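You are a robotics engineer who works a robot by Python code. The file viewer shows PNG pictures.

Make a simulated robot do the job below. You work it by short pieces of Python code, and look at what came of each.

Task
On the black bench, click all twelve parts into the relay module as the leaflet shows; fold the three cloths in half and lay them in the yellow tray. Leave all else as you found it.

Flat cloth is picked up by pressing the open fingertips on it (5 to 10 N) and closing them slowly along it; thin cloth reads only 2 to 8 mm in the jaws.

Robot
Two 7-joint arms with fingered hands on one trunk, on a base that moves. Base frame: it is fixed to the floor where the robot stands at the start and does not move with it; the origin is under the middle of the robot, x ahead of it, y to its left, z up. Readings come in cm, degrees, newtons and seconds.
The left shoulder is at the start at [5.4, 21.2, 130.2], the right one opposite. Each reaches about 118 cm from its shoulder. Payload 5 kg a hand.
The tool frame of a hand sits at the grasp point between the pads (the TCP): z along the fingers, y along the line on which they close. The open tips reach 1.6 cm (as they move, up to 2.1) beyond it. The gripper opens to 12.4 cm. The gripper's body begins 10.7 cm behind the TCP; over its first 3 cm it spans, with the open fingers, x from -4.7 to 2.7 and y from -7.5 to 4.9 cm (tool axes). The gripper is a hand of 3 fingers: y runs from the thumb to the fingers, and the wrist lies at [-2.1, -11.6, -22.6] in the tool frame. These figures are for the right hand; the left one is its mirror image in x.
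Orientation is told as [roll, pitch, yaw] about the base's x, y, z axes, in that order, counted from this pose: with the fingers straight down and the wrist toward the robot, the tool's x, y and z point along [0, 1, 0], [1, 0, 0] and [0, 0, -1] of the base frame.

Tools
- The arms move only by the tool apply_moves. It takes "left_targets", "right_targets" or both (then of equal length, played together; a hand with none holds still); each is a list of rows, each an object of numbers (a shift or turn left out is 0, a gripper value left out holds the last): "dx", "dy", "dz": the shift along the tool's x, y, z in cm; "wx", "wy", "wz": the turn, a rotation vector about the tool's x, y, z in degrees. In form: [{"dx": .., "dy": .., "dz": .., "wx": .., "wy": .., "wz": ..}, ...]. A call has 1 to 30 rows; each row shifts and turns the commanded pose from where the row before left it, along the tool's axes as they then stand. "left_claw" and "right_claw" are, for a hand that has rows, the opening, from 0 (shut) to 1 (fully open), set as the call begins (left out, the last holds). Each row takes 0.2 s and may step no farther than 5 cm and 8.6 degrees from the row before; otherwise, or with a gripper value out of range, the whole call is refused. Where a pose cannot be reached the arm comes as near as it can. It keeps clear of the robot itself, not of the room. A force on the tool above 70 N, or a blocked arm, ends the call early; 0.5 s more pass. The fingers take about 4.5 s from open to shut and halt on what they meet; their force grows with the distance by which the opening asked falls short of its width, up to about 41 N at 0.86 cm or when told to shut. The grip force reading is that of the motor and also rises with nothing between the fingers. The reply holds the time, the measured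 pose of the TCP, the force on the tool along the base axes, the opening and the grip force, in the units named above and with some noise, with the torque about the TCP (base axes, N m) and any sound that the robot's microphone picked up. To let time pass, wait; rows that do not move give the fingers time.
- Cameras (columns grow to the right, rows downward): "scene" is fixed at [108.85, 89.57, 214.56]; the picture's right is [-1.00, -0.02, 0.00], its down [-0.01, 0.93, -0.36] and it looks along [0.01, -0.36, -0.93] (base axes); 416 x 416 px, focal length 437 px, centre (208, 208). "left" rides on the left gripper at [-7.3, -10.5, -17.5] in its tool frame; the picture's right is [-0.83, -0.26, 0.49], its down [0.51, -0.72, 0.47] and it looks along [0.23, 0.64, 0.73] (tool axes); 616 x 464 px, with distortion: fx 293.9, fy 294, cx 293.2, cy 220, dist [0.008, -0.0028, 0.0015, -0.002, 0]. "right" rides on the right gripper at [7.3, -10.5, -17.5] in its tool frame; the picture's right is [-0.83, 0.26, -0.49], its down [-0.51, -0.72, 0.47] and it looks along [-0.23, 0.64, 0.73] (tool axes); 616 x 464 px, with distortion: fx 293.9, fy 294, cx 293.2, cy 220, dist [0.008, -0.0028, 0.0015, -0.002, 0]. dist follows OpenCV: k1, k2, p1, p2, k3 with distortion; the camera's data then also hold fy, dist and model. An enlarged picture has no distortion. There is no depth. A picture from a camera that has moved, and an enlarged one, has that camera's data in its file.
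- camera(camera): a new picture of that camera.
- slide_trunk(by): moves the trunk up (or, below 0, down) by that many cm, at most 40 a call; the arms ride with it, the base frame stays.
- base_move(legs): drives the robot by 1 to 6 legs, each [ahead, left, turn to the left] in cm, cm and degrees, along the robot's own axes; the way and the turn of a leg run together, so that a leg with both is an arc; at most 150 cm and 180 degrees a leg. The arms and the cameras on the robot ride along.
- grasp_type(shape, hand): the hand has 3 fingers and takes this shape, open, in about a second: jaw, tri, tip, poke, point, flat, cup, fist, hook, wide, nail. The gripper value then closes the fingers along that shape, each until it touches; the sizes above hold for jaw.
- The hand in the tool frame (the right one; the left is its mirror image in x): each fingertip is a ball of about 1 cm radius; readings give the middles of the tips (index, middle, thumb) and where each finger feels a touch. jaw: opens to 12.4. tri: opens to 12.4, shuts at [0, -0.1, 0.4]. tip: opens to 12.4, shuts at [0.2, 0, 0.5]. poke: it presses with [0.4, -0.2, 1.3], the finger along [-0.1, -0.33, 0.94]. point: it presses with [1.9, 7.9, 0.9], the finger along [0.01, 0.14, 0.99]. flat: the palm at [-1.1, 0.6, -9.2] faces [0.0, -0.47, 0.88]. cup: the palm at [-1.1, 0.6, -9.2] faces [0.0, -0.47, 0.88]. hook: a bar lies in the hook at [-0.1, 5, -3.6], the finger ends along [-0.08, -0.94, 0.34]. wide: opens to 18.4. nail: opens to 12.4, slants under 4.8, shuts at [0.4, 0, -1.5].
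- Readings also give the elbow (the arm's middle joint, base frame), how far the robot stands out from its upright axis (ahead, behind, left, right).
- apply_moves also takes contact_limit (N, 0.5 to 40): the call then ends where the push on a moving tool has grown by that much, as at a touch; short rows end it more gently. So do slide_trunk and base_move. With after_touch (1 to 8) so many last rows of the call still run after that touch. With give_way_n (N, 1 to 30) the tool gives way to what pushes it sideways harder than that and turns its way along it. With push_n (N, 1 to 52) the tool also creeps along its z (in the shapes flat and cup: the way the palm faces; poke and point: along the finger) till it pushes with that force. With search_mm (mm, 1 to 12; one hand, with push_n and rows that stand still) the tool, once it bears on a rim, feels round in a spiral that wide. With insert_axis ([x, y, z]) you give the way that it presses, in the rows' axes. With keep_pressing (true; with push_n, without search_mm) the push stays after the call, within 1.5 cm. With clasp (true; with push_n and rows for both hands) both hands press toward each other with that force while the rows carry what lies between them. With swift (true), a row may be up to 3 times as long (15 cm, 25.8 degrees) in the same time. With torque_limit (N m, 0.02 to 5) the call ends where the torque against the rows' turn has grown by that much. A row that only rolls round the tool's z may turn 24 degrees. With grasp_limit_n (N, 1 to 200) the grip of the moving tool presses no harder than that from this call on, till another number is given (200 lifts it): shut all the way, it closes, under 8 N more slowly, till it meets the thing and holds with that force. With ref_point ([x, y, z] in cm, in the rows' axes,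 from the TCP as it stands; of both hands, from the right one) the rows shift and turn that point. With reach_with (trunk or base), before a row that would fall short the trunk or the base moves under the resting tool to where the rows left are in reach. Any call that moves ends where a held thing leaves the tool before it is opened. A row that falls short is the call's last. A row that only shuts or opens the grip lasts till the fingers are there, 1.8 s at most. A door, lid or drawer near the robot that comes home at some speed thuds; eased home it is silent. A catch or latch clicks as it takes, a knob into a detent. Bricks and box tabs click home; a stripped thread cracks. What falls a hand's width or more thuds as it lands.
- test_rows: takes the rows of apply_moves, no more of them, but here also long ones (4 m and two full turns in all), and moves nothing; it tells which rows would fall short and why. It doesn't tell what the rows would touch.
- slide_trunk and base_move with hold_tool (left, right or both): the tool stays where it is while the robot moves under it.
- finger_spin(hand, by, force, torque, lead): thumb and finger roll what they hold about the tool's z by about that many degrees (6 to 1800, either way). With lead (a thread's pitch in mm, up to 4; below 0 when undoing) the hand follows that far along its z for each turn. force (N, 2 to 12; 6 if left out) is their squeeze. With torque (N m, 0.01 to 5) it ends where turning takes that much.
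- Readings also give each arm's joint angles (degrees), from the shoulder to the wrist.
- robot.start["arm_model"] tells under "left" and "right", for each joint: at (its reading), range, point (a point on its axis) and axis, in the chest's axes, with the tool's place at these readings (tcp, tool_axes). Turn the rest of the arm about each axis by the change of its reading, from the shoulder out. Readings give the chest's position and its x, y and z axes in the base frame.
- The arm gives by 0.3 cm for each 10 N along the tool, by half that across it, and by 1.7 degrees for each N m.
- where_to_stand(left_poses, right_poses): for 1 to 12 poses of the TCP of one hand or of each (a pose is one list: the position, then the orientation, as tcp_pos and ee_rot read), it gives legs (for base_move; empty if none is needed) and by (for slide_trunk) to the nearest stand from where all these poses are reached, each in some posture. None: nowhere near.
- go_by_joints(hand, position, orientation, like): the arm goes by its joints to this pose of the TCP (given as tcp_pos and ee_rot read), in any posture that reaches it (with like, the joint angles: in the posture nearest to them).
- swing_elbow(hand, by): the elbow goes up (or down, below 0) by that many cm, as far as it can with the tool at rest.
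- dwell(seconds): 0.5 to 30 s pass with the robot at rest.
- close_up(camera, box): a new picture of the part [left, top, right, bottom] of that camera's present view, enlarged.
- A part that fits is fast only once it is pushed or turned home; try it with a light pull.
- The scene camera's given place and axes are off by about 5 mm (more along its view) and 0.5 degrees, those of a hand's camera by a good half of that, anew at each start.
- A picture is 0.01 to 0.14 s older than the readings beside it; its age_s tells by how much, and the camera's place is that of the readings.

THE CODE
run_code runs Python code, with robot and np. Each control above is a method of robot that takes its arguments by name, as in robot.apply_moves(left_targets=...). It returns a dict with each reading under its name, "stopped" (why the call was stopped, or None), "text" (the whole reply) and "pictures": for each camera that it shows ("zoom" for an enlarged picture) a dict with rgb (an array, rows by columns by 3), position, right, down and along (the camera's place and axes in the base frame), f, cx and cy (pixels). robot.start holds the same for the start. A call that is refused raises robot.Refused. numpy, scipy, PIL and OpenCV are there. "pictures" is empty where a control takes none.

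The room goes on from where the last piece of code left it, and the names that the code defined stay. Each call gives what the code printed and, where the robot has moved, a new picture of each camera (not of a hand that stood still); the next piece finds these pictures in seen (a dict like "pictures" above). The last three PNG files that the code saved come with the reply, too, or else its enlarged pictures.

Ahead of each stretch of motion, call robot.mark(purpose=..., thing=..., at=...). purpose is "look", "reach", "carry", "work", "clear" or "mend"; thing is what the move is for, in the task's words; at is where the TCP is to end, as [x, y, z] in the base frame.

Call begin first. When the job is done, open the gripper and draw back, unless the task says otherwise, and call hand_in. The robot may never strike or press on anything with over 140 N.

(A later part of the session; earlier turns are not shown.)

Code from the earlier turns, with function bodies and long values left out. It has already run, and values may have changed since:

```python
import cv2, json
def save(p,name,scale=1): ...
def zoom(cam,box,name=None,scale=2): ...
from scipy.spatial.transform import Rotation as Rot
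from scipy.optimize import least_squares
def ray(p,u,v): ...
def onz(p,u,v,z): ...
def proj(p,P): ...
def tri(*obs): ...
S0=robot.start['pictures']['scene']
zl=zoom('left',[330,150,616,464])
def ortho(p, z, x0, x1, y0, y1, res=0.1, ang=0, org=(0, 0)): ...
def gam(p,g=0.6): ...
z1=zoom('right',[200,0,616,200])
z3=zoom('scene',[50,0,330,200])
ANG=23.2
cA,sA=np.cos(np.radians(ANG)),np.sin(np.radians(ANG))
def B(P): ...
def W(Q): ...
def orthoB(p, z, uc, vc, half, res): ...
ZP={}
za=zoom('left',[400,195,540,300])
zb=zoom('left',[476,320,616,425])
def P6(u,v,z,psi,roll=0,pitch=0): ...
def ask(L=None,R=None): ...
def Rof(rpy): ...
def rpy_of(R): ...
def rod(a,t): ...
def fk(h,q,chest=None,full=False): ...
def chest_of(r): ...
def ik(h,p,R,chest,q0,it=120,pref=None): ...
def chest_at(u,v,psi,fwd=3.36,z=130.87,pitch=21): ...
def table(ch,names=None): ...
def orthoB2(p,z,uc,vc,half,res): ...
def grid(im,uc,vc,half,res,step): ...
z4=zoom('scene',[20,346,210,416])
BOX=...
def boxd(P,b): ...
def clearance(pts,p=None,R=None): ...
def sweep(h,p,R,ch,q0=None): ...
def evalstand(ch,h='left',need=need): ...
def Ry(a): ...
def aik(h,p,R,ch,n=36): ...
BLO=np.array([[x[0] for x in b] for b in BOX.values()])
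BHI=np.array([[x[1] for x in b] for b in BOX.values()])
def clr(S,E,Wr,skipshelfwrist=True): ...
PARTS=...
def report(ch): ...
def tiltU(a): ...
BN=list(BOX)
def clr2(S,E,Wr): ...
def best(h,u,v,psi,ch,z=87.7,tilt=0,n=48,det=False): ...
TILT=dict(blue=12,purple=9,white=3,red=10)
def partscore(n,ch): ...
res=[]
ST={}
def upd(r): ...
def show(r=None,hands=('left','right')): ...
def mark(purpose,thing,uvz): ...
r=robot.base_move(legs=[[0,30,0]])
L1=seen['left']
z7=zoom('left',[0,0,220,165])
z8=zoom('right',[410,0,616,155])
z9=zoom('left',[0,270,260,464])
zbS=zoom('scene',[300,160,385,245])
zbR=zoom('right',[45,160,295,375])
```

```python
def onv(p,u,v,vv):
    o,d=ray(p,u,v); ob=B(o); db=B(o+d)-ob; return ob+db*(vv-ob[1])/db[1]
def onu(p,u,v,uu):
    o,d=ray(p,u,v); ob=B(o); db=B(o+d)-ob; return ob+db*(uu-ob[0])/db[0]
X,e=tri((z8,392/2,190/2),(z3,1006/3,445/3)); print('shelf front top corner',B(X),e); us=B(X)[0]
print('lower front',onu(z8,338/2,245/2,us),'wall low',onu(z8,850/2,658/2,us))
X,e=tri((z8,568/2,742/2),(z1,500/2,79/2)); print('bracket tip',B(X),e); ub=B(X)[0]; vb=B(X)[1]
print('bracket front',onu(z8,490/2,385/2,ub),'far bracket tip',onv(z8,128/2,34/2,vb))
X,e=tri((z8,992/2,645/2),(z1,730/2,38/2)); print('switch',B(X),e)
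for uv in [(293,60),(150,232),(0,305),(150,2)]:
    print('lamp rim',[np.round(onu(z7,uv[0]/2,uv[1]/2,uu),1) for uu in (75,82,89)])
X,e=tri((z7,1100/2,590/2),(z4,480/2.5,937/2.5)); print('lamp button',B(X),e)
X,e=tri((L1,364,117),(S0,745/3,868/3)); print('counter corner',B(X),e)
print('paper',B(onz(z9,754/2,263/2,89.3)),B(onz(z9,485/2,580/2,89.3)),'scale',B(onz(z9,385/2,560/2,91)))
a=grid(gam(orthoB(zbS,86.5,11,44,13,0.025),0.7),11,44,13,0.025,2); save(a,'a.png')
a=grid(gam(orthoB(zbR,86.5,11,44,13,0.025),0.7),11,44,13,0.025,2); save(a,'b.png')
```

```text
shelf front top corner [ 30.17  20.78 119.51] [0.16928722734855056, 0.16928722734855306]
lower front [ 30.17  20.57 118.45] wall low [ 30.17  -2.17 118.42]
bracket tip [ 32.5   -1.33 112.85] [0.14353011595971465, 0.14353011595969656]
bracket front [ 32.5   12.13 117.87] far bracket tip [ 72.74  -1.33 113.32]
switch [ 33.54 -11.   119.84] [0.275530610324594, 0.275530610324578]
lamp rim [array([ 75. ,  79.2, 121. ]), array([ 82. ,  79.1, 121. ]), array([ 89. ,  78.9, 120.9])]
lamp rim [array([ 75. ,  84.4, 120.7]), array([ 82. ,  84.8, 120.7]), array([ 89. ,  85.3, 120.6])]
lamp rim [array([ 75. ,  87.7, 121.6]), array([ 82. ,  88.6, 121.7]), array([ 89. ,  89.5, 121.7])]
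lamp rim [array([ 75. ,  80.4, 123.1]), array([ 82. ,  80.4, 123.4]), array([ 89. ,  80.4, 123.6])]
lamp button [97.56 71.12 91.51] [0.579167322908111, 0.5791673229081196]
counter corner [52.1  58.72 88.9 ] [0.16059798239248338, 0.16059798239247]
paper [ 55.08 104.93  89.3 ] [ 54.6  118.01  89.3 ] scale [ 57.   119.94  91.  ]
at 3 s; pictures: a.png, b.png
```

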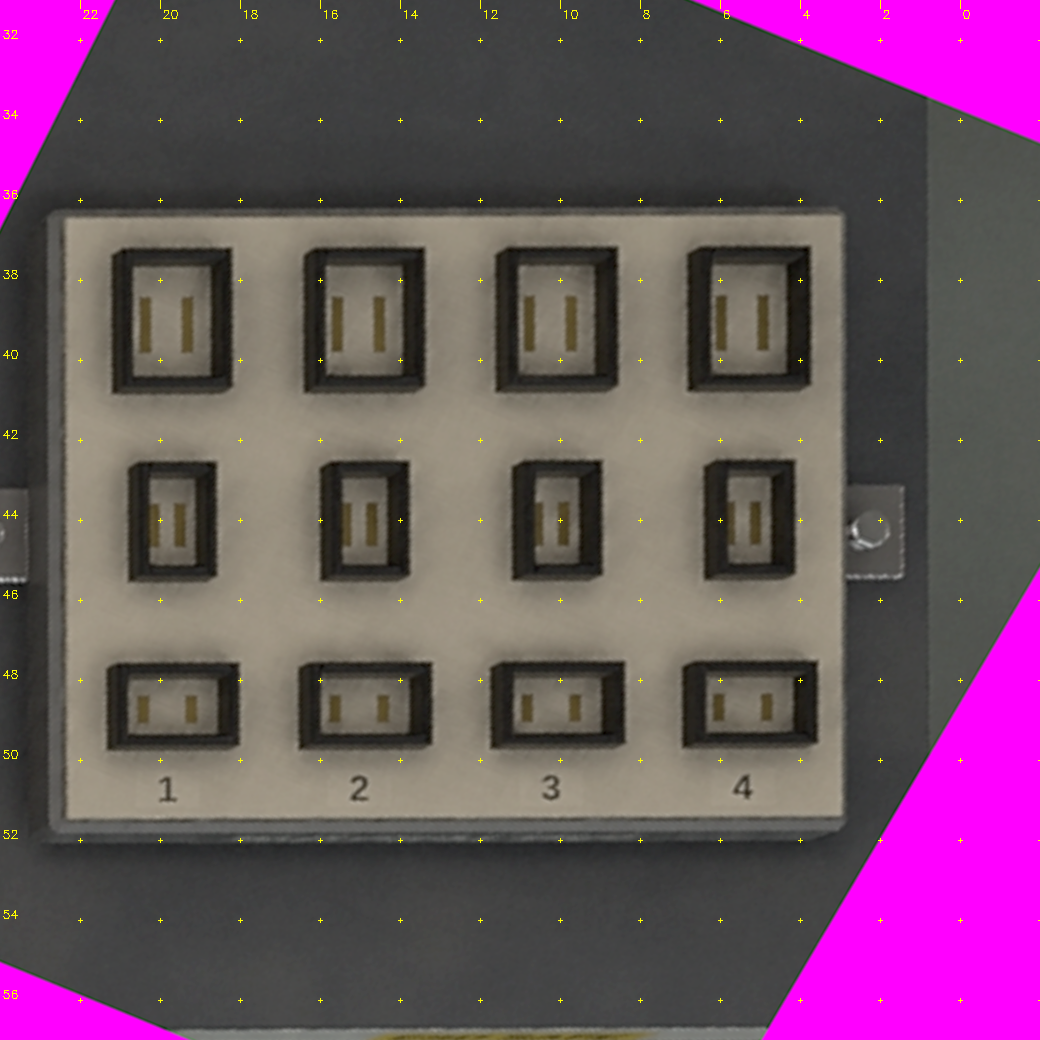

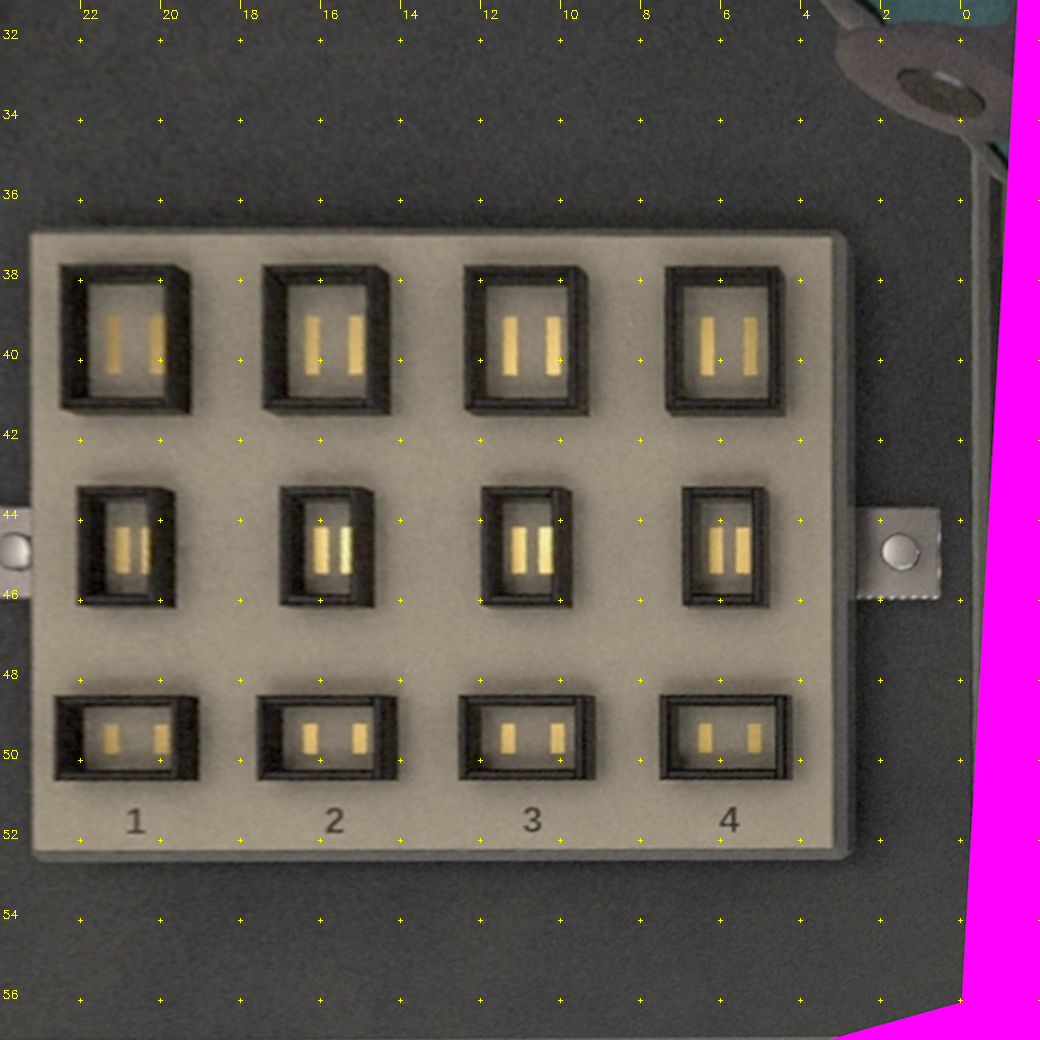

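```python
from scipy.spatial import ConvexHull
from scipy.ndimage import map_coordinates, gaussian_filter
SG=np.array([[a,b,c] for a in(-1,1) for b in(-1,1) for c in(-1,1)],float)
def boxv(c,half,ch=0.0):
    c=np.array(c,float);half=np.array(half,float)
    if ch<=0: return c+SG*half
    return np.vstack([c+SG*(half-ch*np.array(m)) for m in([0,1,1],[1,0,1],[1,1,0])])
def pj(p,P): return proj(p,P)-0.5      # pixel-index coordinates
def prep(p,s=1.0):
    if '_g' not in p: p['_g']=gaussian_filter(np.sqrt(p['rgb'].astype(np.float32)/255.),(s,s,0))
    return p['_g']
def samp(G,xy):
    return np.stack([map_coordinates(G[...,c],[xy[...,1],xy[...,0]],order=1,mode='nearest') for c in range(3)],-1)
def find_edges(p,V,w,score,step=6,thr=0.02,minlen=8):
    # V: 3D vertices of a convex body; returns (i,j,t,point,normal)
    G=prep(p); q=pj(p,V); H,Wd=G.shape[:2]
    if (((V-p['position'])@p['along'])<2).any(): return []
    hv=ConvexHull(q).vertices; cen=q[hv].mean(0); out=[]; s=np.arange(-w-2,w+2.01,0.5)
    for i,j in zip(hv,np.roll(hv,-1)):
        d=q[j]-q[i]; L=np.linalg.norm(d)
        if L<minlen: continue
        n=np.array([d[1],-d[0]])/L
        if n@(q[i]-cen)<0: n=-n
        for t in np.linspace(0.1,0.9,int(np.clip(L/step,2,25))):
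            c=q[i]+t*d
            if not(w+3<c[0]<Wd-w-4 and w+3<c[1]<H-w-4): continue
            xy=c+s[:,None]*n; pr=(samp(G,xy)+samp(G,xy+1.5*d/L)+samp(G,xy-1.5*d/L))/3
            f=score(pr); g=f[:-4]-f[4:]; k=int(g.argmax())
            if g[k]<thr or k==0 or k==len(g)-1: continue
            den=g[k-1]-2*g[k]+g[k+1]; o=0.5*(g[k-1]-g[k+1])/den if den<0 else 0
            out.append((i,j,t,c+(s[k+2]+0.5*o)*n,n,g[k]))
    return out
dark=lambda pr:-pr.mean(-1)
def efit(x0,model,ws=(10,5,3),prior=None,thr=0.03,fs=0.7,free=None):
    # model(x)-> list of (picture, vertices, score)
    x=np.array(x0,float); free=list(range(len(x))) if free is None else free
    for w in ws:
        E=[find_edges(p,V,w,sc,thr=thr) for p,V,sc in model(x)]
        A=[(np.array([e[0] for e in ee],int),np.array([e[1] for e in ee],int),np.array([e[3] for e in ee]),np.array([e[4] for e in ee])) if ee else None for ee in E]
        def res(y):
            xx=x.copy(); xx[free]=y; r=[]
            for (p,V,sc),a in zip(model(xx),A):
                if a is None: continue
                q=pj(p,V); d=q[a[1]]-q[a[0]]; n=np.stack([d[:,1],-d[:,0]],1); n/=np.linalg.norm(n,axis=1)[:,None]
                r.append(((a[2]-q[a[0]])*n).sum(1))
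            if prior is not None: r.append(prior(xx))
            return np.concatenate(r)
        s=least_squares(res,x[free],loss='cauchy',f_scale=max(fs,w/4),x_scale='jac'); x[free]=s.x
    r=res(x[free]); return x,dict(n=len(r),inl=int((np.abs(r)<1.2).sum()),med=float(np.median(np.abs(r))),E=E)
def draw(p,items,info=None,g=0.7,sc=2):
    im=cv2.resize(gam(p,g),None,fx=sc,fy=sc,interpolation=cv2.INTER_CUBIC)
    for k,(pp,V,_) in enumerate(items):
        if pp is not p: continue
        q=(pj(p,V)+0.5)*sc-0.5; hv=ConvexHull(q).vertices
        cv2.polylines(im,[np.round(q[hv]*16).astype(np.int32)],True,(0,255,0),1,cv2.LINE_AA,4)
        if info:
            for e in info['E'][k]: cv2.circle(im,tuple(np.round((e[3]+0.5)*sc-0.5).astype(int)),1,(255,0,0),-1)
    return im
RB=Rot.from_euler('z',ANG,degrees=True).as_matrix()
PITCH=4.8
# board frame: origin on the board top under the middle row's centre; x=+u,y=+v
def sockc(row,col,d): return np.array([(2.5-col)*PITCH,[d[0],0,d[1]][row],0.])
def sockV(row,col,d):
    hx,hy=d[2+2*row],d[3+2*row]; c=sockc(row,col,d)+[0,0,d[8]/2]
    return boxv(c,[hx,hy,d[8]/2])
def bpose(x6): return W(x6[:3]),RB@Rot.from_euler('xyz',x6[3:6],degrees=True).as_matrix()
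d0=np.array([-5.0,4.6,1.37,1.72,0.97,1.42,1.52,1.02,0.6])
def bitems(p,x6,d,which=None):
    o,R=bpose(x6); return [(p,sockV(r,c,d)@R.T+o,dark) for r in range(3) for c in (1,2,3,4) if which is None or (r,c) in which]
xs,i1=efit([12.6,44.1,86.5,0,0,0],lambda x:bitems(zbS,x,d0),ws=(6,3),free=[0,1,2,5]); print(xs,i1['n'],i1['inl'])
xr,i2=efit([12.95,44.7,87.5,0,0,0],lambda x:bitems(zbR,x,d0),ws=(8,5,3)); print(xr,i2['n'],i2['inl'])
xl,i3=efit([13.0,44.6,87.0,0,0,0],lambda x:bitems(zl,x,d0),ws=(14,10,5,3)); print(xl,i3['n'],i3['inl'])
save(draw(zl,bitems(zl,xl,d0),i3),'a.png');save(draw(zbR,bitems(zbR,xr,d0),i2),'b.png')
```

```text
[12.63 44.1  86.53  0.    0.    0.18] 296 296
[12.76 44.89 87.42 -0.03 -0.64  0.11] 346 345
[13.46 45.29 86.81 -0.36  0.44  0.27] 104 88
at 3 s; pictures: a.png, b.png
```

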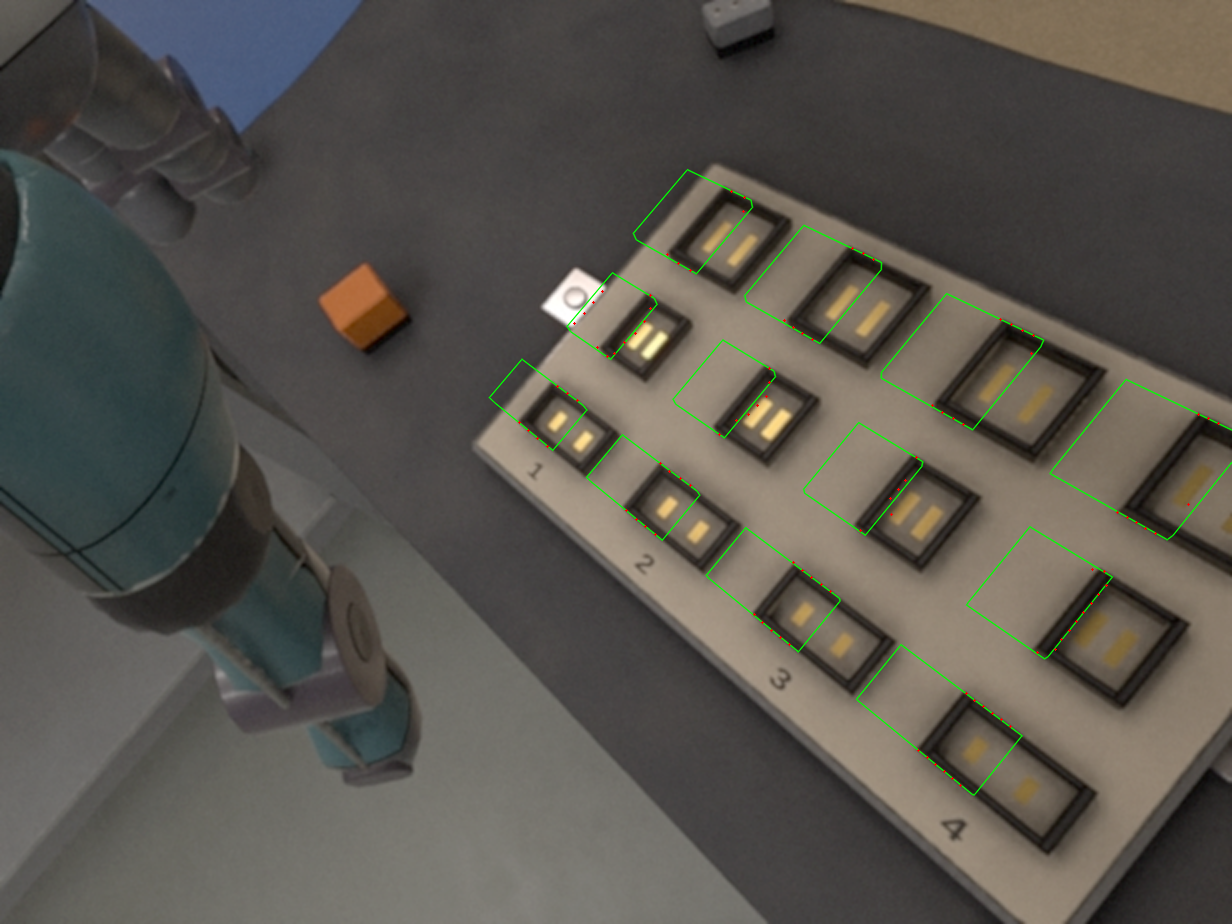

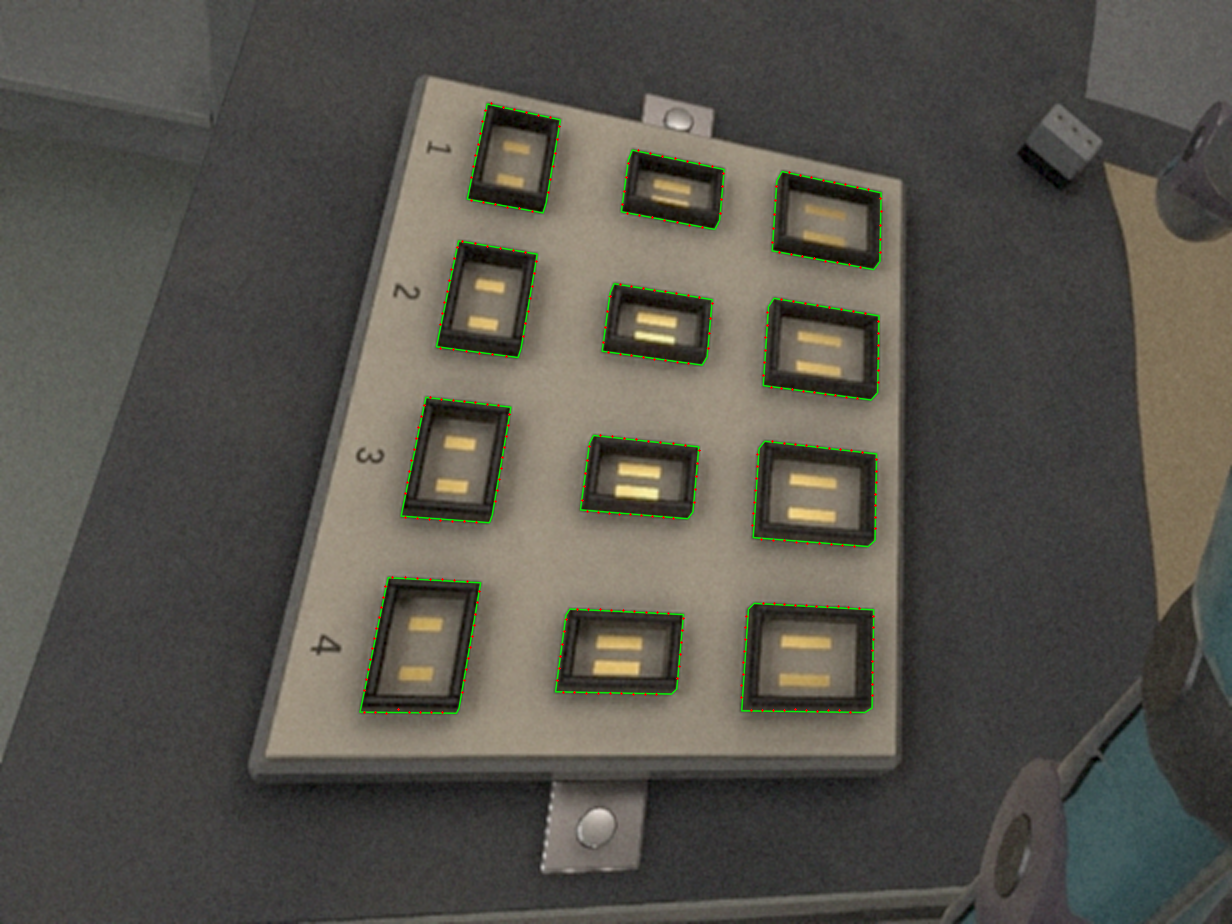

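```python
xl,i3=efit([11.6,45.2,86.9,0,0,0],lambda x:bitems(zl,x,d0),ws=(14,10,5,3)); print(xl,i3['n'],i3['inl'])
def m(x): return bitems(zl,x[:6],x[18:])+bitems(za,x[:6],x[18:])+bitems(zb,x[:6],x[18:])+bitems(zbR,x[6:12],x[18:])+bitems(zbS,x[12:18],x[18:])
x,ii=efit(np.r_[xl,xr,xs,d0],m,ws=(5,3,3)); np.set_printoptions(precision=3); print(x[:6],x[6:12],x[12:18]); print(x[18:],ii['n'],ii['inl'],ii['med'])
DIM=x[18:].copy(); xl,xr,xs=x[:6],x[6:12],x[12:18]
save(draw(za,m(x),ii),'a.png')
np.set_printoptions(precision=2)
```

```text
[11.82 45.32 87.02  0.82  0.48  0.32] 324 322
[11.824 45.274 87.047  0.556  0.654  0.225] [12.726 44.862 87.453 -0.01  -0.362  0.083] [12.718 44.097 86.676 -0.376 -0.298  0.29 ]
[-4.928  4.629  1.379  1.733  0.97   1.366  1.518  1.009  0.68 ] 1539 1454 0.209626894707732
at 3 s; pictures: a.png
```

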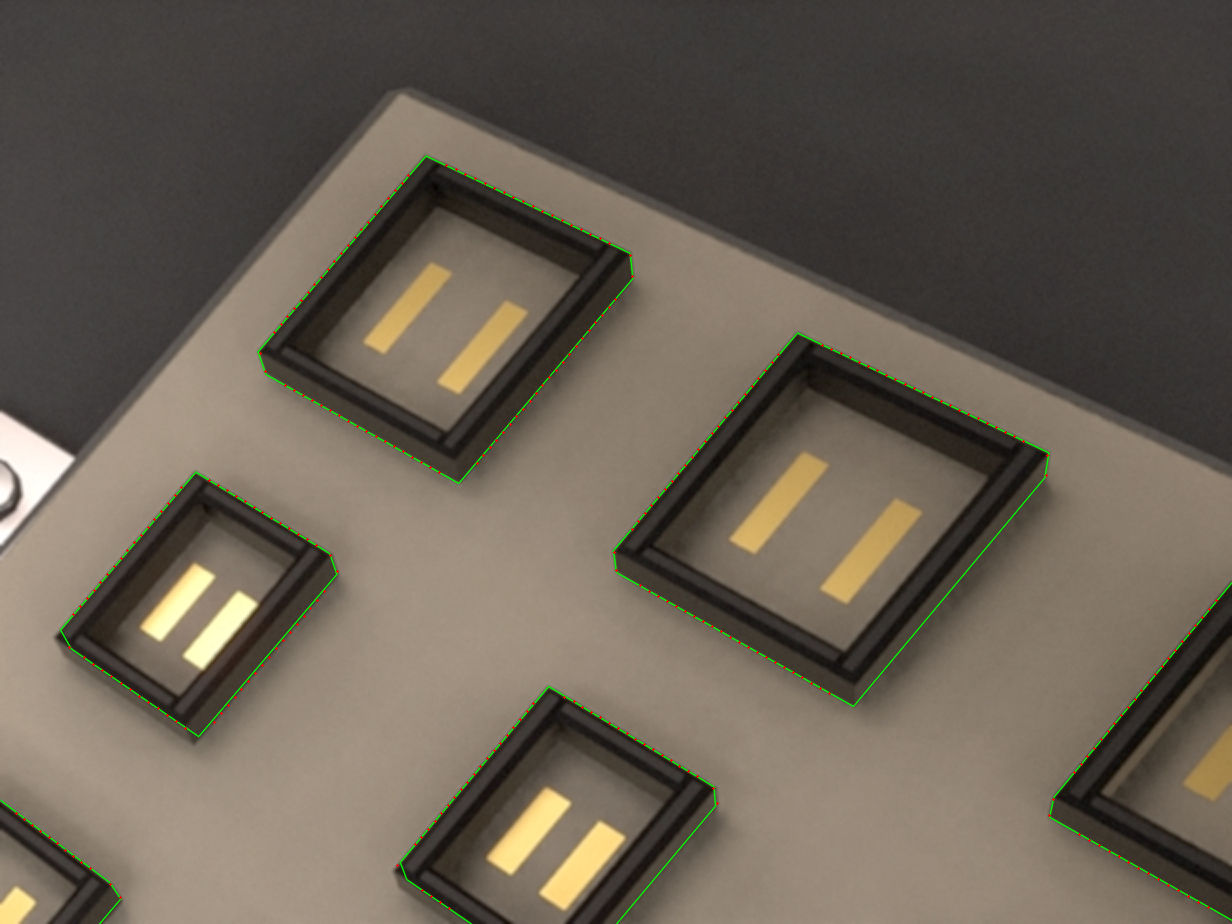

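```python
dark=lambda pr:-(pr**4).mean(-1)*4
d0=np.array([-5.0,4.6,1.38,1.73,0.98,1.43,1.53,1.03,0.7])
x,ii=efit(np.r_[xl,xr,xs,d0],m,ws=(8,6,3),thr=0.02); np.set_printoptions(precision=3); print(x[:6],x[6:12],x[12:18]); print(x[18:],ii['n'],ii['inl'],ii['med'])
DIM=x[18:].copy(); xl,xr,xs=x[:6],x[6:12],x[12:18]
# parts: frame at bottom centre, x along the long side
KIND=dict(orA='L',orB='L',blue='L',white='L',purple='S',red='S',yeA='S',yeB='S',gyA='T',gyB='T',gnA='T',gnB='T')
PD=dict(L=[1.43,1.08,3.1,0.72,0.12],S=[1.13,0.68,2.6,0.72,0.1],T=[1.23,0.73,2.3,0.72,0.1])
def bodyV(d): return boxv([0,0,(d[2]+d[3])/2],[d[0],d[1],(d[2]-d[3])/2],d[4])
def colscore(n):
    def f(pr):
        r,g,b=pr[...,0],pr[...,1],pr[...,2]
        if n.startswith('or'): return r-b
        if n=='blue': return b-r
        if n=='purple': return 2*((r+b)/2-g)
        if n=='red': return r-(g+b)/2
        if n.startswith('ye'): return (r+g)/2-b
        if n.startswith('gn'): return 1.5*(g-(r+b)/2)
        return pr.mean(-1)
    return f
def ppose(u,v,z,a): return W([u,v,z]),Rot.from_euler('z',a+ANG,degrees=True).as_matrix()
def pitem(p,n,o,R,d=None): return (p,bodyV(PD[KIND[n]] if d is None else d)@R.T+o,colscore(n))
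init=dict(orA=(30.75,50.2,77),orB=(89.9,44.5,160),blue=(61.3,7.7,29),white=(67.8,14.1,1),purple=(72.7,9.2,0),red=(63.2,20.6,105),yeA=(45.7,27.7,142.6),yeB=(44.3,48.5,134.5),gyA=(26.3,29.7,55),gyB=(74.2,47.5,96.5),gnA=(96.0,5.1,11.3),gnB=(98.3,51,80.5))
PS={};tiles=[]
ZB=85.0
for n in init:
    x,ii=efit(init[n],lambda x:[pitem(ZP[n],n,*ppose(x[0],x[1],ZB,x[2]))],ws=(14,8,4),thr=0.02); PS[n]=x; print(n,x,ii['n'],ii['inl'],ii['med'])
for k in 'LST':
    ns=[n for n in init if KIND[n]==k]
    def mm(x): return [pitem(ZP[n],n,*ppose(x[3+3*i],x[4+3*i],ZB,x[5+3*i]),d=list(x[:3])+PD[k][3:]) for i,n in enumerate(ns)]
    x,ii=efit(np.r_[PD[k][:3],np.concatenate([PS[n] for n in ns])],mm,ws=(5,3),thr=0.02); print(k,x[:3],ii['n'],ii['inl'],ii['med'])
    for i,n in enumerate(ns):
        PS[n]=x[3+3*i:6+3*i]; tiles.append(draw(ZP[n],mm(x),ii,g=0.55,sc=2)[256:576,256:576])
    PD[k][:3]=list(x[:3])
print(PS)
save(np.vstack([np.hstack(tiles[i*4:i*4+4]) for i in range(3)]),'a.png')
np.set_printoptions(precision=2)
```

```text
[11.825 45.33  86.951  0.234  0.71   0.219] [12.717 44.915 87.409 -0.006 -0.342  0.078] [12.844 44.215 86.89  -0.316 -0.516  0.309]
[-4.986  4.58   1.385  1.73   0.979  1.434  1.53   1.039  0.811] 1551 1502 0.15832115016157244
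orA [30.668 50.262 76.836] 55 50 0.31832894150923075
orB [ 89.788  44.595 159.426] 57 55 0.16352454865026633
blue [61.28   7.902 33.085] 53 52 0.6382709031256057
white [67.736 14.361  1.508] 55 54 0.33126703367691235
purple [72.702  9.273 -1.027] 40 39 0.31600777635042915
red [ 63.249  20.857 106.825] 38 36 0.38925952037985656
yeA [ 45.605  27.859 143.079] 38 29 0.20373648321516225
yeB [ 44.255  48.584 133.613] 38 35 0.15142361616133126
gyA [26.173 29.65  54.222] 38 24 0.4622645092134888
gyB [74.248 47.645 96.113] 44 42 0.7216956166439803
gnA [95.926  5.135 12.488] 42 35 0.7069136302029042
gnB [98.241 51.053 80.651] 45 41 0.1810211271912312
L [1.414 1.062 3.267] 220 217 0.2029189130527257
S [1.105 0.664 2.675] 151 147 0.15531003790725983
T [1.198 0.706 2.471] 164 158 0.17090100479563874
{'orA': array([30.696, 50.279, 76.845]), 'orB': array([ 89.776,  44.616, 159.404]), 'blue': array([61.28 ,  7.946, 32.801]), 'white': array([67.738, 14.398,  1.869]), 'purple': array([72.699,  9.292, -1.635]), 'red': array([ 63.251,  20.873, 107.406]), 'yeA': array([ 45.625,  27.863, 142.994]), 'yeB': array([ 44.261,  48.595, 133.753]), 'gyA': array([26.204, 29.68 , 55.371]), 'gyB': array([74.247, 47.665, 96.12 ]), 'gnA': array([95.908,  5.184, 10.912]), 'gnB': array([98.223, 51.071, 80.675])}
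at 3 s; pictures: a.png
```

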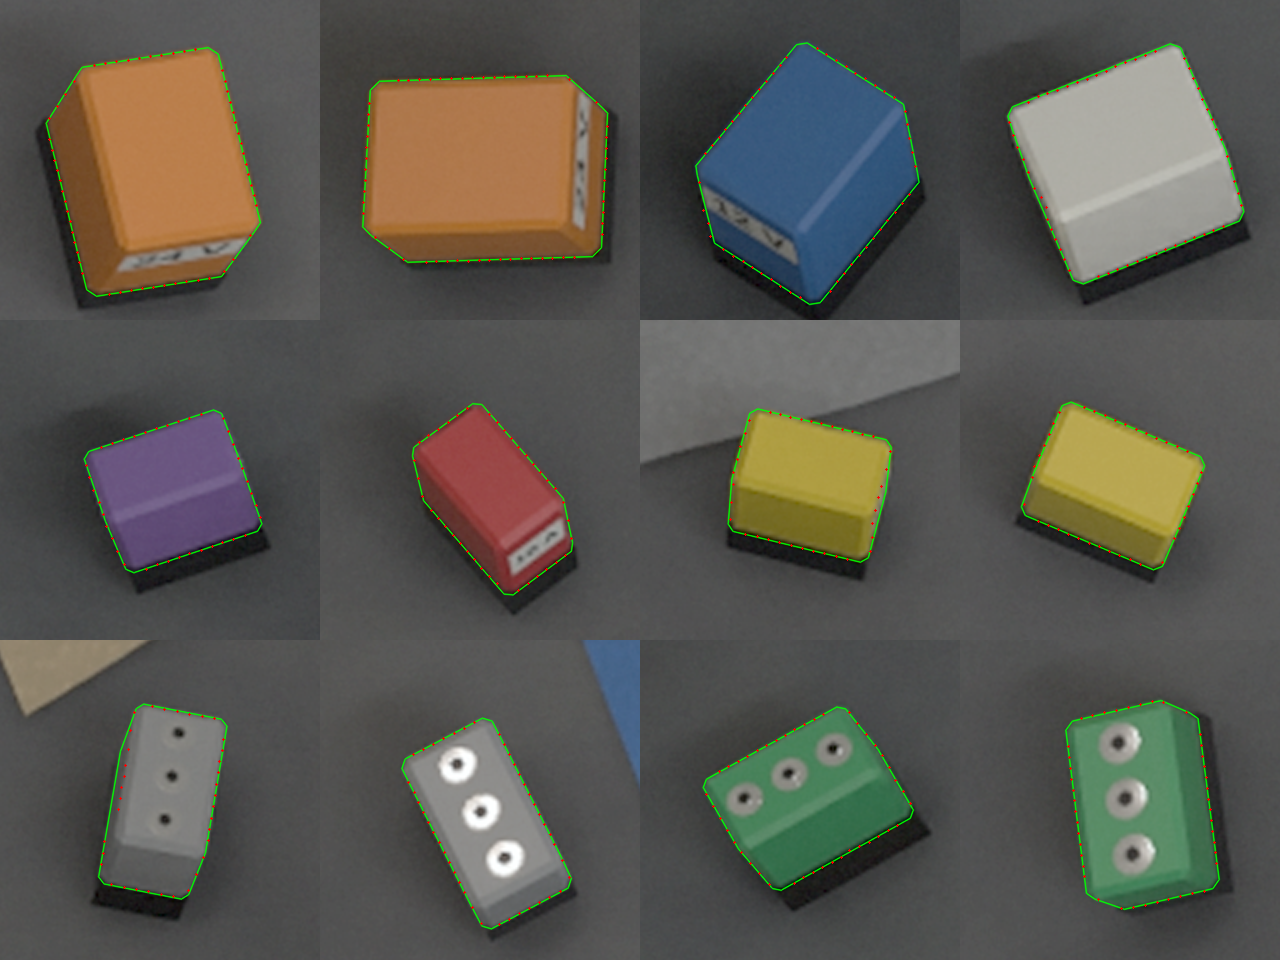

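```python
BOX['shelf']=((29.5,76),(-3,21),(118.2,160)); BOX['lampH']=((72,90),(77,93),(120,140)); BOX['lampA']=((97,108),(69,82),(89,128))
BOX['br1']=((32,33),(-2,9),(113,119));BOX['br2']=((72,73.5),(-2,9),(113,119))
BN=list(BOX);BLO=np.array([[x[0] for x in b] for b in BOX.values()]);BHI=np.array([[x[1] for x in b] for b in BOX.values()])
def clr2(S,E,Wr):
    S,E,Wr=B(S),B(E),B(Wr); t=np.linspace(0,1,9)[None,:,None]
    P=np.concatenate([S+t*(E[:,None]-S),E[:,None]+t*(Wr-E[:,None])],1)
    rad=np.r_[np.full(9,5.5),np.linspace(5.5,4.5,9)]
    d=np.linalg.norm(np.maximum(0,np.maximum(BLO-P[:,:,None],P[:,:,None]-BHI)),axis=-1)-rad[None,:,None]
    d=d.min(1); return d.min(1),d.argmin(1)
def report(ch):
    for n,(u,v,psi) in list(PARTS.items())+[('s1',(20,39.5,0)),('s4',(5.5,39.5,0)),('m1',(20,44.5,0)),('m4',(5.5,44.5,0)),('t1',(20,49,-90)),('t4',(5.5,49,-90)),('trL',(101,29,-90)),('trR',(79,29,-90))]:
        print('%-6s'%n,' | '.join('%s %4d: %3.0f %-14s'%((h[0],(psi+k+180)%360-180)+best(h,u,v,psi+k,ch,z=88 if n in PARTS else 90)) for h in ('left','right') for k in (0,180)))
for st in [(15,91,-75),(20,91,-85)]:
    print(st); report(chest_at(*st))
```

```text
(15, 91, -75)
orA    l  -13:  -8 lim            | l  167:   7 count z98-106  | r  -13:  21 bench z82-114  | r  167:  -8 lim           
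orB    l   70:  13 shelf z99-114  | l -110:  10 lampA z99-114  | r   70:  -9 far            | r -110:  -9 far           
blue   l  -61:   3 shelf z96-114  | l  119:  -9 far            | r  -61:   3 shelf z107-110 | r  119:  -9 far           
white  l  -90:   5 shelf z96-108  | l   90:  -9 far            | r  -90:  -8 lim            | r   90:  -9 far           
purple l  -90:   3 shelf z100-114 | l   90:  -9 far            | r  -90:  -9 far            | r   90:  -9 far           
red    l   15:   3 shelf z95-115  | l -165:   3 shelf z100-114 | r   15:   3 shelf z107-110 | r -165:  -9 far           
yeA    l   53:  -8 lim            | l -127:   7 lampH z87-108  | r   53:   3 shelf z99-110  | r -127:  -8 lim           
yeB    l   45:  -8 lim            | l -135:   5 count z100-104 | r   45:  15 shelf z94-112  | r -135:  -8 lim           
gyA    l  -35:  17 shelf z86-114  | l  145:   3 shelf z99-114  | r  -35:  16 shelf z87-116  | r  145:  -8 lim           
gyB    l    6:   6 bench z86-88   | l -173:   6 lampH z100-106 | r    6:  19 shelf z99-113  | r -173:  -9 far           
gnA    l  -79:  -9 far            | l  101:  -9 far            | r  -79:  -9 far            | r  101:  -9 far           
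gnB    l   -9:  12 lampA z98-112  | l  170:  -4 lampH          | r   -9:  -9 far            | r  170:  -9 far           
s1     l    0:  -8 lim            | l -180:  10 lampH z100-112 | r    0:  23 shelf z85-115  | r -180:  -8 lim           
s4     l    0:  -8 lim            | l -180:  16 shelf z87-115  | r    0:  24 bench z87-113  | r -180:  -8 lim           
m1     l    0:  -8 lim            | l -180:   8 count z99-112  | r    0:  23 bench z84-114  | r -180:  -8 lim           
m4     l    0:  -8 lim            | l -180:  17 lampH z86-115  | r    0:  24 bench z86-112  | r -180:  -8 lim           
t1     l  -90:  19 bench z82-113  | l   90:  16 shelf z107-116 | r  -90:  -8 lim            | r   90:  14 shelf z101-114
t4     l  -90:  22 shelf z83-115  | l   90:  18 count z107-114 | r  -90:  -8 lim            | r   90:  23 bench z106-115
trL    l  -90:   9 wall2 z104-115 | l   90:  -9 far            | r  -90:  -9 far            | r   90:  -9 far           
trR    l  -90:  17 shelf z96-115  | l   90:   1 shelf          | r  -90:  -8 lim            | r   90:  -9 far           
(20, 91, -85)
orA    l  -13:  -8 lim            | l  167:   5 lampH z99-103  | r  -13:  21 bench z82-113  | r  167:  -8 lim           
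orB    l   70:  13 shelf z96-115  | l -110:  10 lampA z114-114 | r   70:  -9 far            | r -110:  -9 far           
blue   l  -61:   3 shelf z94-112  | l  119:  -9 far            | r  -61:   3 shelf z110-110 | r  119:  -9 far           
white  l  -90:   5 shelf z95-105  | l   90:  -8 lim            | r  -90:  -8 lim            | r   90:  -9 far           
purple l  -90:   3 shelf z97-112  | l   90:  -9 far            | r  -90:  -9 far            | r   90:  -9 far           
red    l   15:   3 shelf z95-95   | l -165:   3 shelf z99-108  | r   15:   3 shelf z110-110 | r -165:  -9 far           
yeA    l   53:  -8 lim            | l -127:   6 lampH z98-105  | r   53:   3 shelf z100-109 | r -127:  14 shelf z114-114
yeB    l   45:  -8 lim            | l -135:   5 lampH z102-102 | r   45:  15 shelf z96-114  | r -135:  -8 lim           
gyA    l  -35:   6 bench z87-87   | l  145:   3 shelf z99-116  | r  -35:  16 shelf z86-114  | r  145:  -8 lim           
gyB    l    6:   4 count z86-86   | l -173:   5 count z100-100 | r    6:  19 shelf z101-114 | r -173:  -9 far           
gnA    l  -79:  11 shelf z113-116 | l  101:  -9 far            | r  -79:  -9 far            | r  101:  -9 far           
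gnB    l   -9:  12 lampA z97-112  | l  170:  -3 lampA          | r   -9:  -9 far            | r  170:  -9 far           
s1     l    0:  -8 lim            | l -180:  10 count z101-114 | r    0:  23 shelf z86-113  | r -180:  -8 lim           
s4     l    0:  -8 lim            | l -180:  16 shelf z87-113  | r    0:  24 bench z87-115  | r -180:  -8 lim           
m1     l    0:  -8 lim            | l -180:   9 lampH z100-113 | r    0:  23 bench z85-112  | r -180:  -8 lim           
m4     l    0:  -8 lim            | l -180:  17 lampH z85-112  | r    0:  24 bench z88-115  | r -180:  -8 lim           
t1     l  -90:  -8 lim            | l   90:  15 shelf z105-113 | r  -90:  -8 lim            | r   90:  14 shelf z104-112
t4     l  -90:  19 shelf z83-116  | l   90:  17 shelf z105-112 | r  -90:  -8 lim            | r   90:  23 bench z109-113
trL    l  -90:   9 wall2 z98-114  | l   90:  -9 far            | r  -90:  -9 far            | r   90:  -9 far           
trR    l  -90:  17 shelf z95-115  | l   90:   1 shelf          | r  -90:  -8 lim            | r   90:  -9 far
at 3 s; pictures: none, as the robot has not moved
```

```python
def leg_to(u,v,psi):
    x,y,hd=ST['robot x, y, heading']; D=W([u,v,0])[:2]-[x,y]; th=(psi+ANG-hd+180)%360-180
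    a=np.radians(hd+th/2); k=1 if abs(th)<1e-3 else 2*np.sin(np.radians(th)/2)/np.radians(th)
    return [float((D[0]*np.cos(a)+D[1]*np.sin(a))/k),float((-D[0]*np.sin(a)+D[1]*np.cos(a))/k),float(th)]
lg=leg_to(15,91,-75); print(lg)
mark('reach','orange relay',[30.5,50.2,100])
r=robot.base_move(legs=[lg]); show(r)
```

```text
[23.973442340244265, 70.55537946730507, -51.80000000000001]
t 9.7 stopped None
  >> cut short: leg 1
  left tcpB [ 81.61  37.44 103.73] rpy [-0.1, 0.2, -51.6] psi -74.8 F [0.1, 0.1, -0.2] w 12.35 g 0.1 
     q [44.8, 39.4, 10.7, 106.1, 40.8, -96.2, 2.4] elbowB [71.16 81.92 98.1 ]
  right tcpB [ 30.    32.6  105.95] rpy [0.0, -0.6, -51.7] psi -74.9 F [0.1, -0.2, 0.1] w 12.37 g 0.1 
     q [43.0, -22.8, -14.5, 127.8, -28.0, -114.4, -3.6] elbowB [19.55 66.39 90.9 ]
  robotB [14.83 91.1 ] -75.1 chest [ 15.73  87.6  130.88] pitch 21.0 [79.0, 26.0, 61.0, 30.0] [-49.0, 7.4]
at 10 s; pictures: scene, right, left
```

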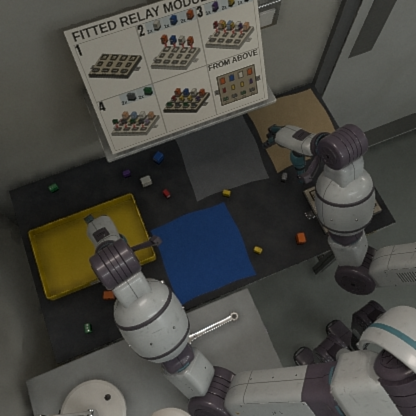

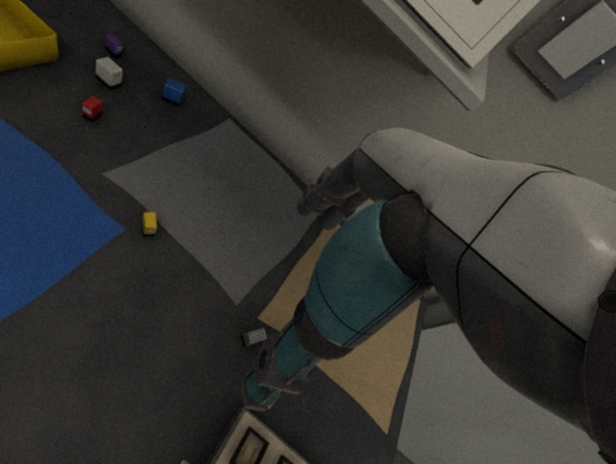

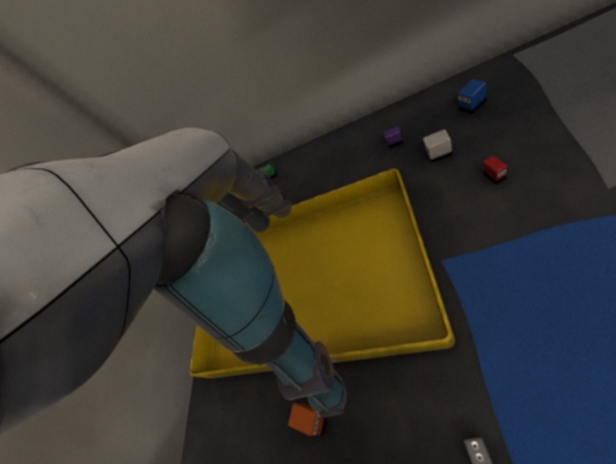

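```python
print(r['text']); print({k:v for k,v in r.items() if k not in robot.start})
S2=seen['scene'];L2=seen['left'];R2=seen['right']
def armdraw(p,sc=3):
    im=cv2.resize(gam(p,0.7),None,fx=sc,fy=sc,interpolation=cv2.INTER_CUBIC)
    for h in ('left','right'):
        pp,R,pts=fk(h,ST[h+'_joint angles'],chest_of(ST))
        for P in [pts[1],pts[3],pts[4],(pts[3]+pts[5])/2,pts[5],pts[6],pp]:
            q=proj(p,P)[0]*sc; rad=5*p['f']/((P-p['position'])@p['along'])*sc
            cv2.circle(im,tuple(q.astype(int)),int(rad),(0,255,0),1); cv2.circle(im,tuple(q.astype(int)),2,(255,0,0),-1)
    return im
zz=zoom('scene',[60,196,280,416]); save(armdraw(zz),'a.png')
zz=zoom('scene',[216,110,416,310]); save(armdraw(zz),'b.png')
```

```text
time: 9.7
left_tcp_pos: [133.13, 58.74, 103.73]
left_ee_rot: [-0.1, 0.2, -51.6]
left_ft_force: [0.1, 0.1, -0.2]
left_ft_torque: [-0.02, 0.01, -0.01]
left_width: 12.35
left_grip_force: 0.1
left_shape: jaw
left_fingertips: [[-0.94, 7.14, 0.46], [1.66, 7.1, 0.5], [-0.07, -7.24, 0.19]]
left_joint angles: [44.8, 39.4, 10.7, 106.1, 40.8, -96.2, 2.4]
left_elbow: [106.0, 95.51, 98.1]
right_tcp_pos: [87.6, 33.96, 105.95]
right_ee_rot: [0.0, -0.6, -51.7]
right_ft_force: [0.1, -0.2, 0.1]
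right_ft_torque: [0.02, 0.02, 0.0]
right_width: 12.37
right_grip_force: 0.1
right_shape: jaw
right_fingertips: [[0.88, 7.13, 0.37], [-1.6, 7.17, 0.47], [-0.05, -7.26, 0.21]]
right_joint angles: [43.0, -22.8, -14.5, 127.8, -28.0, -114.4, -3.6]
right_elbow: [64.69, 60.9, 90.9]
trunk travel left (down, up): [-49.0, 7.4]
robot x, y, heading: [50.61, 81.75, -51.9]
stands out: [79.0, 26.0, 61.0, 30.0]
chest position: [52.82, 78.89, 130.88]
chest axes: [[0.5778, -0.7334, -0.3582], [0.7855, 0.6189, 0.0001], [0.2217, -0.2814, 0.9336]]
cut short: leg 1
{'cut short': 'leg 1'}
at 10 s; pictures: a.png, b.png
```

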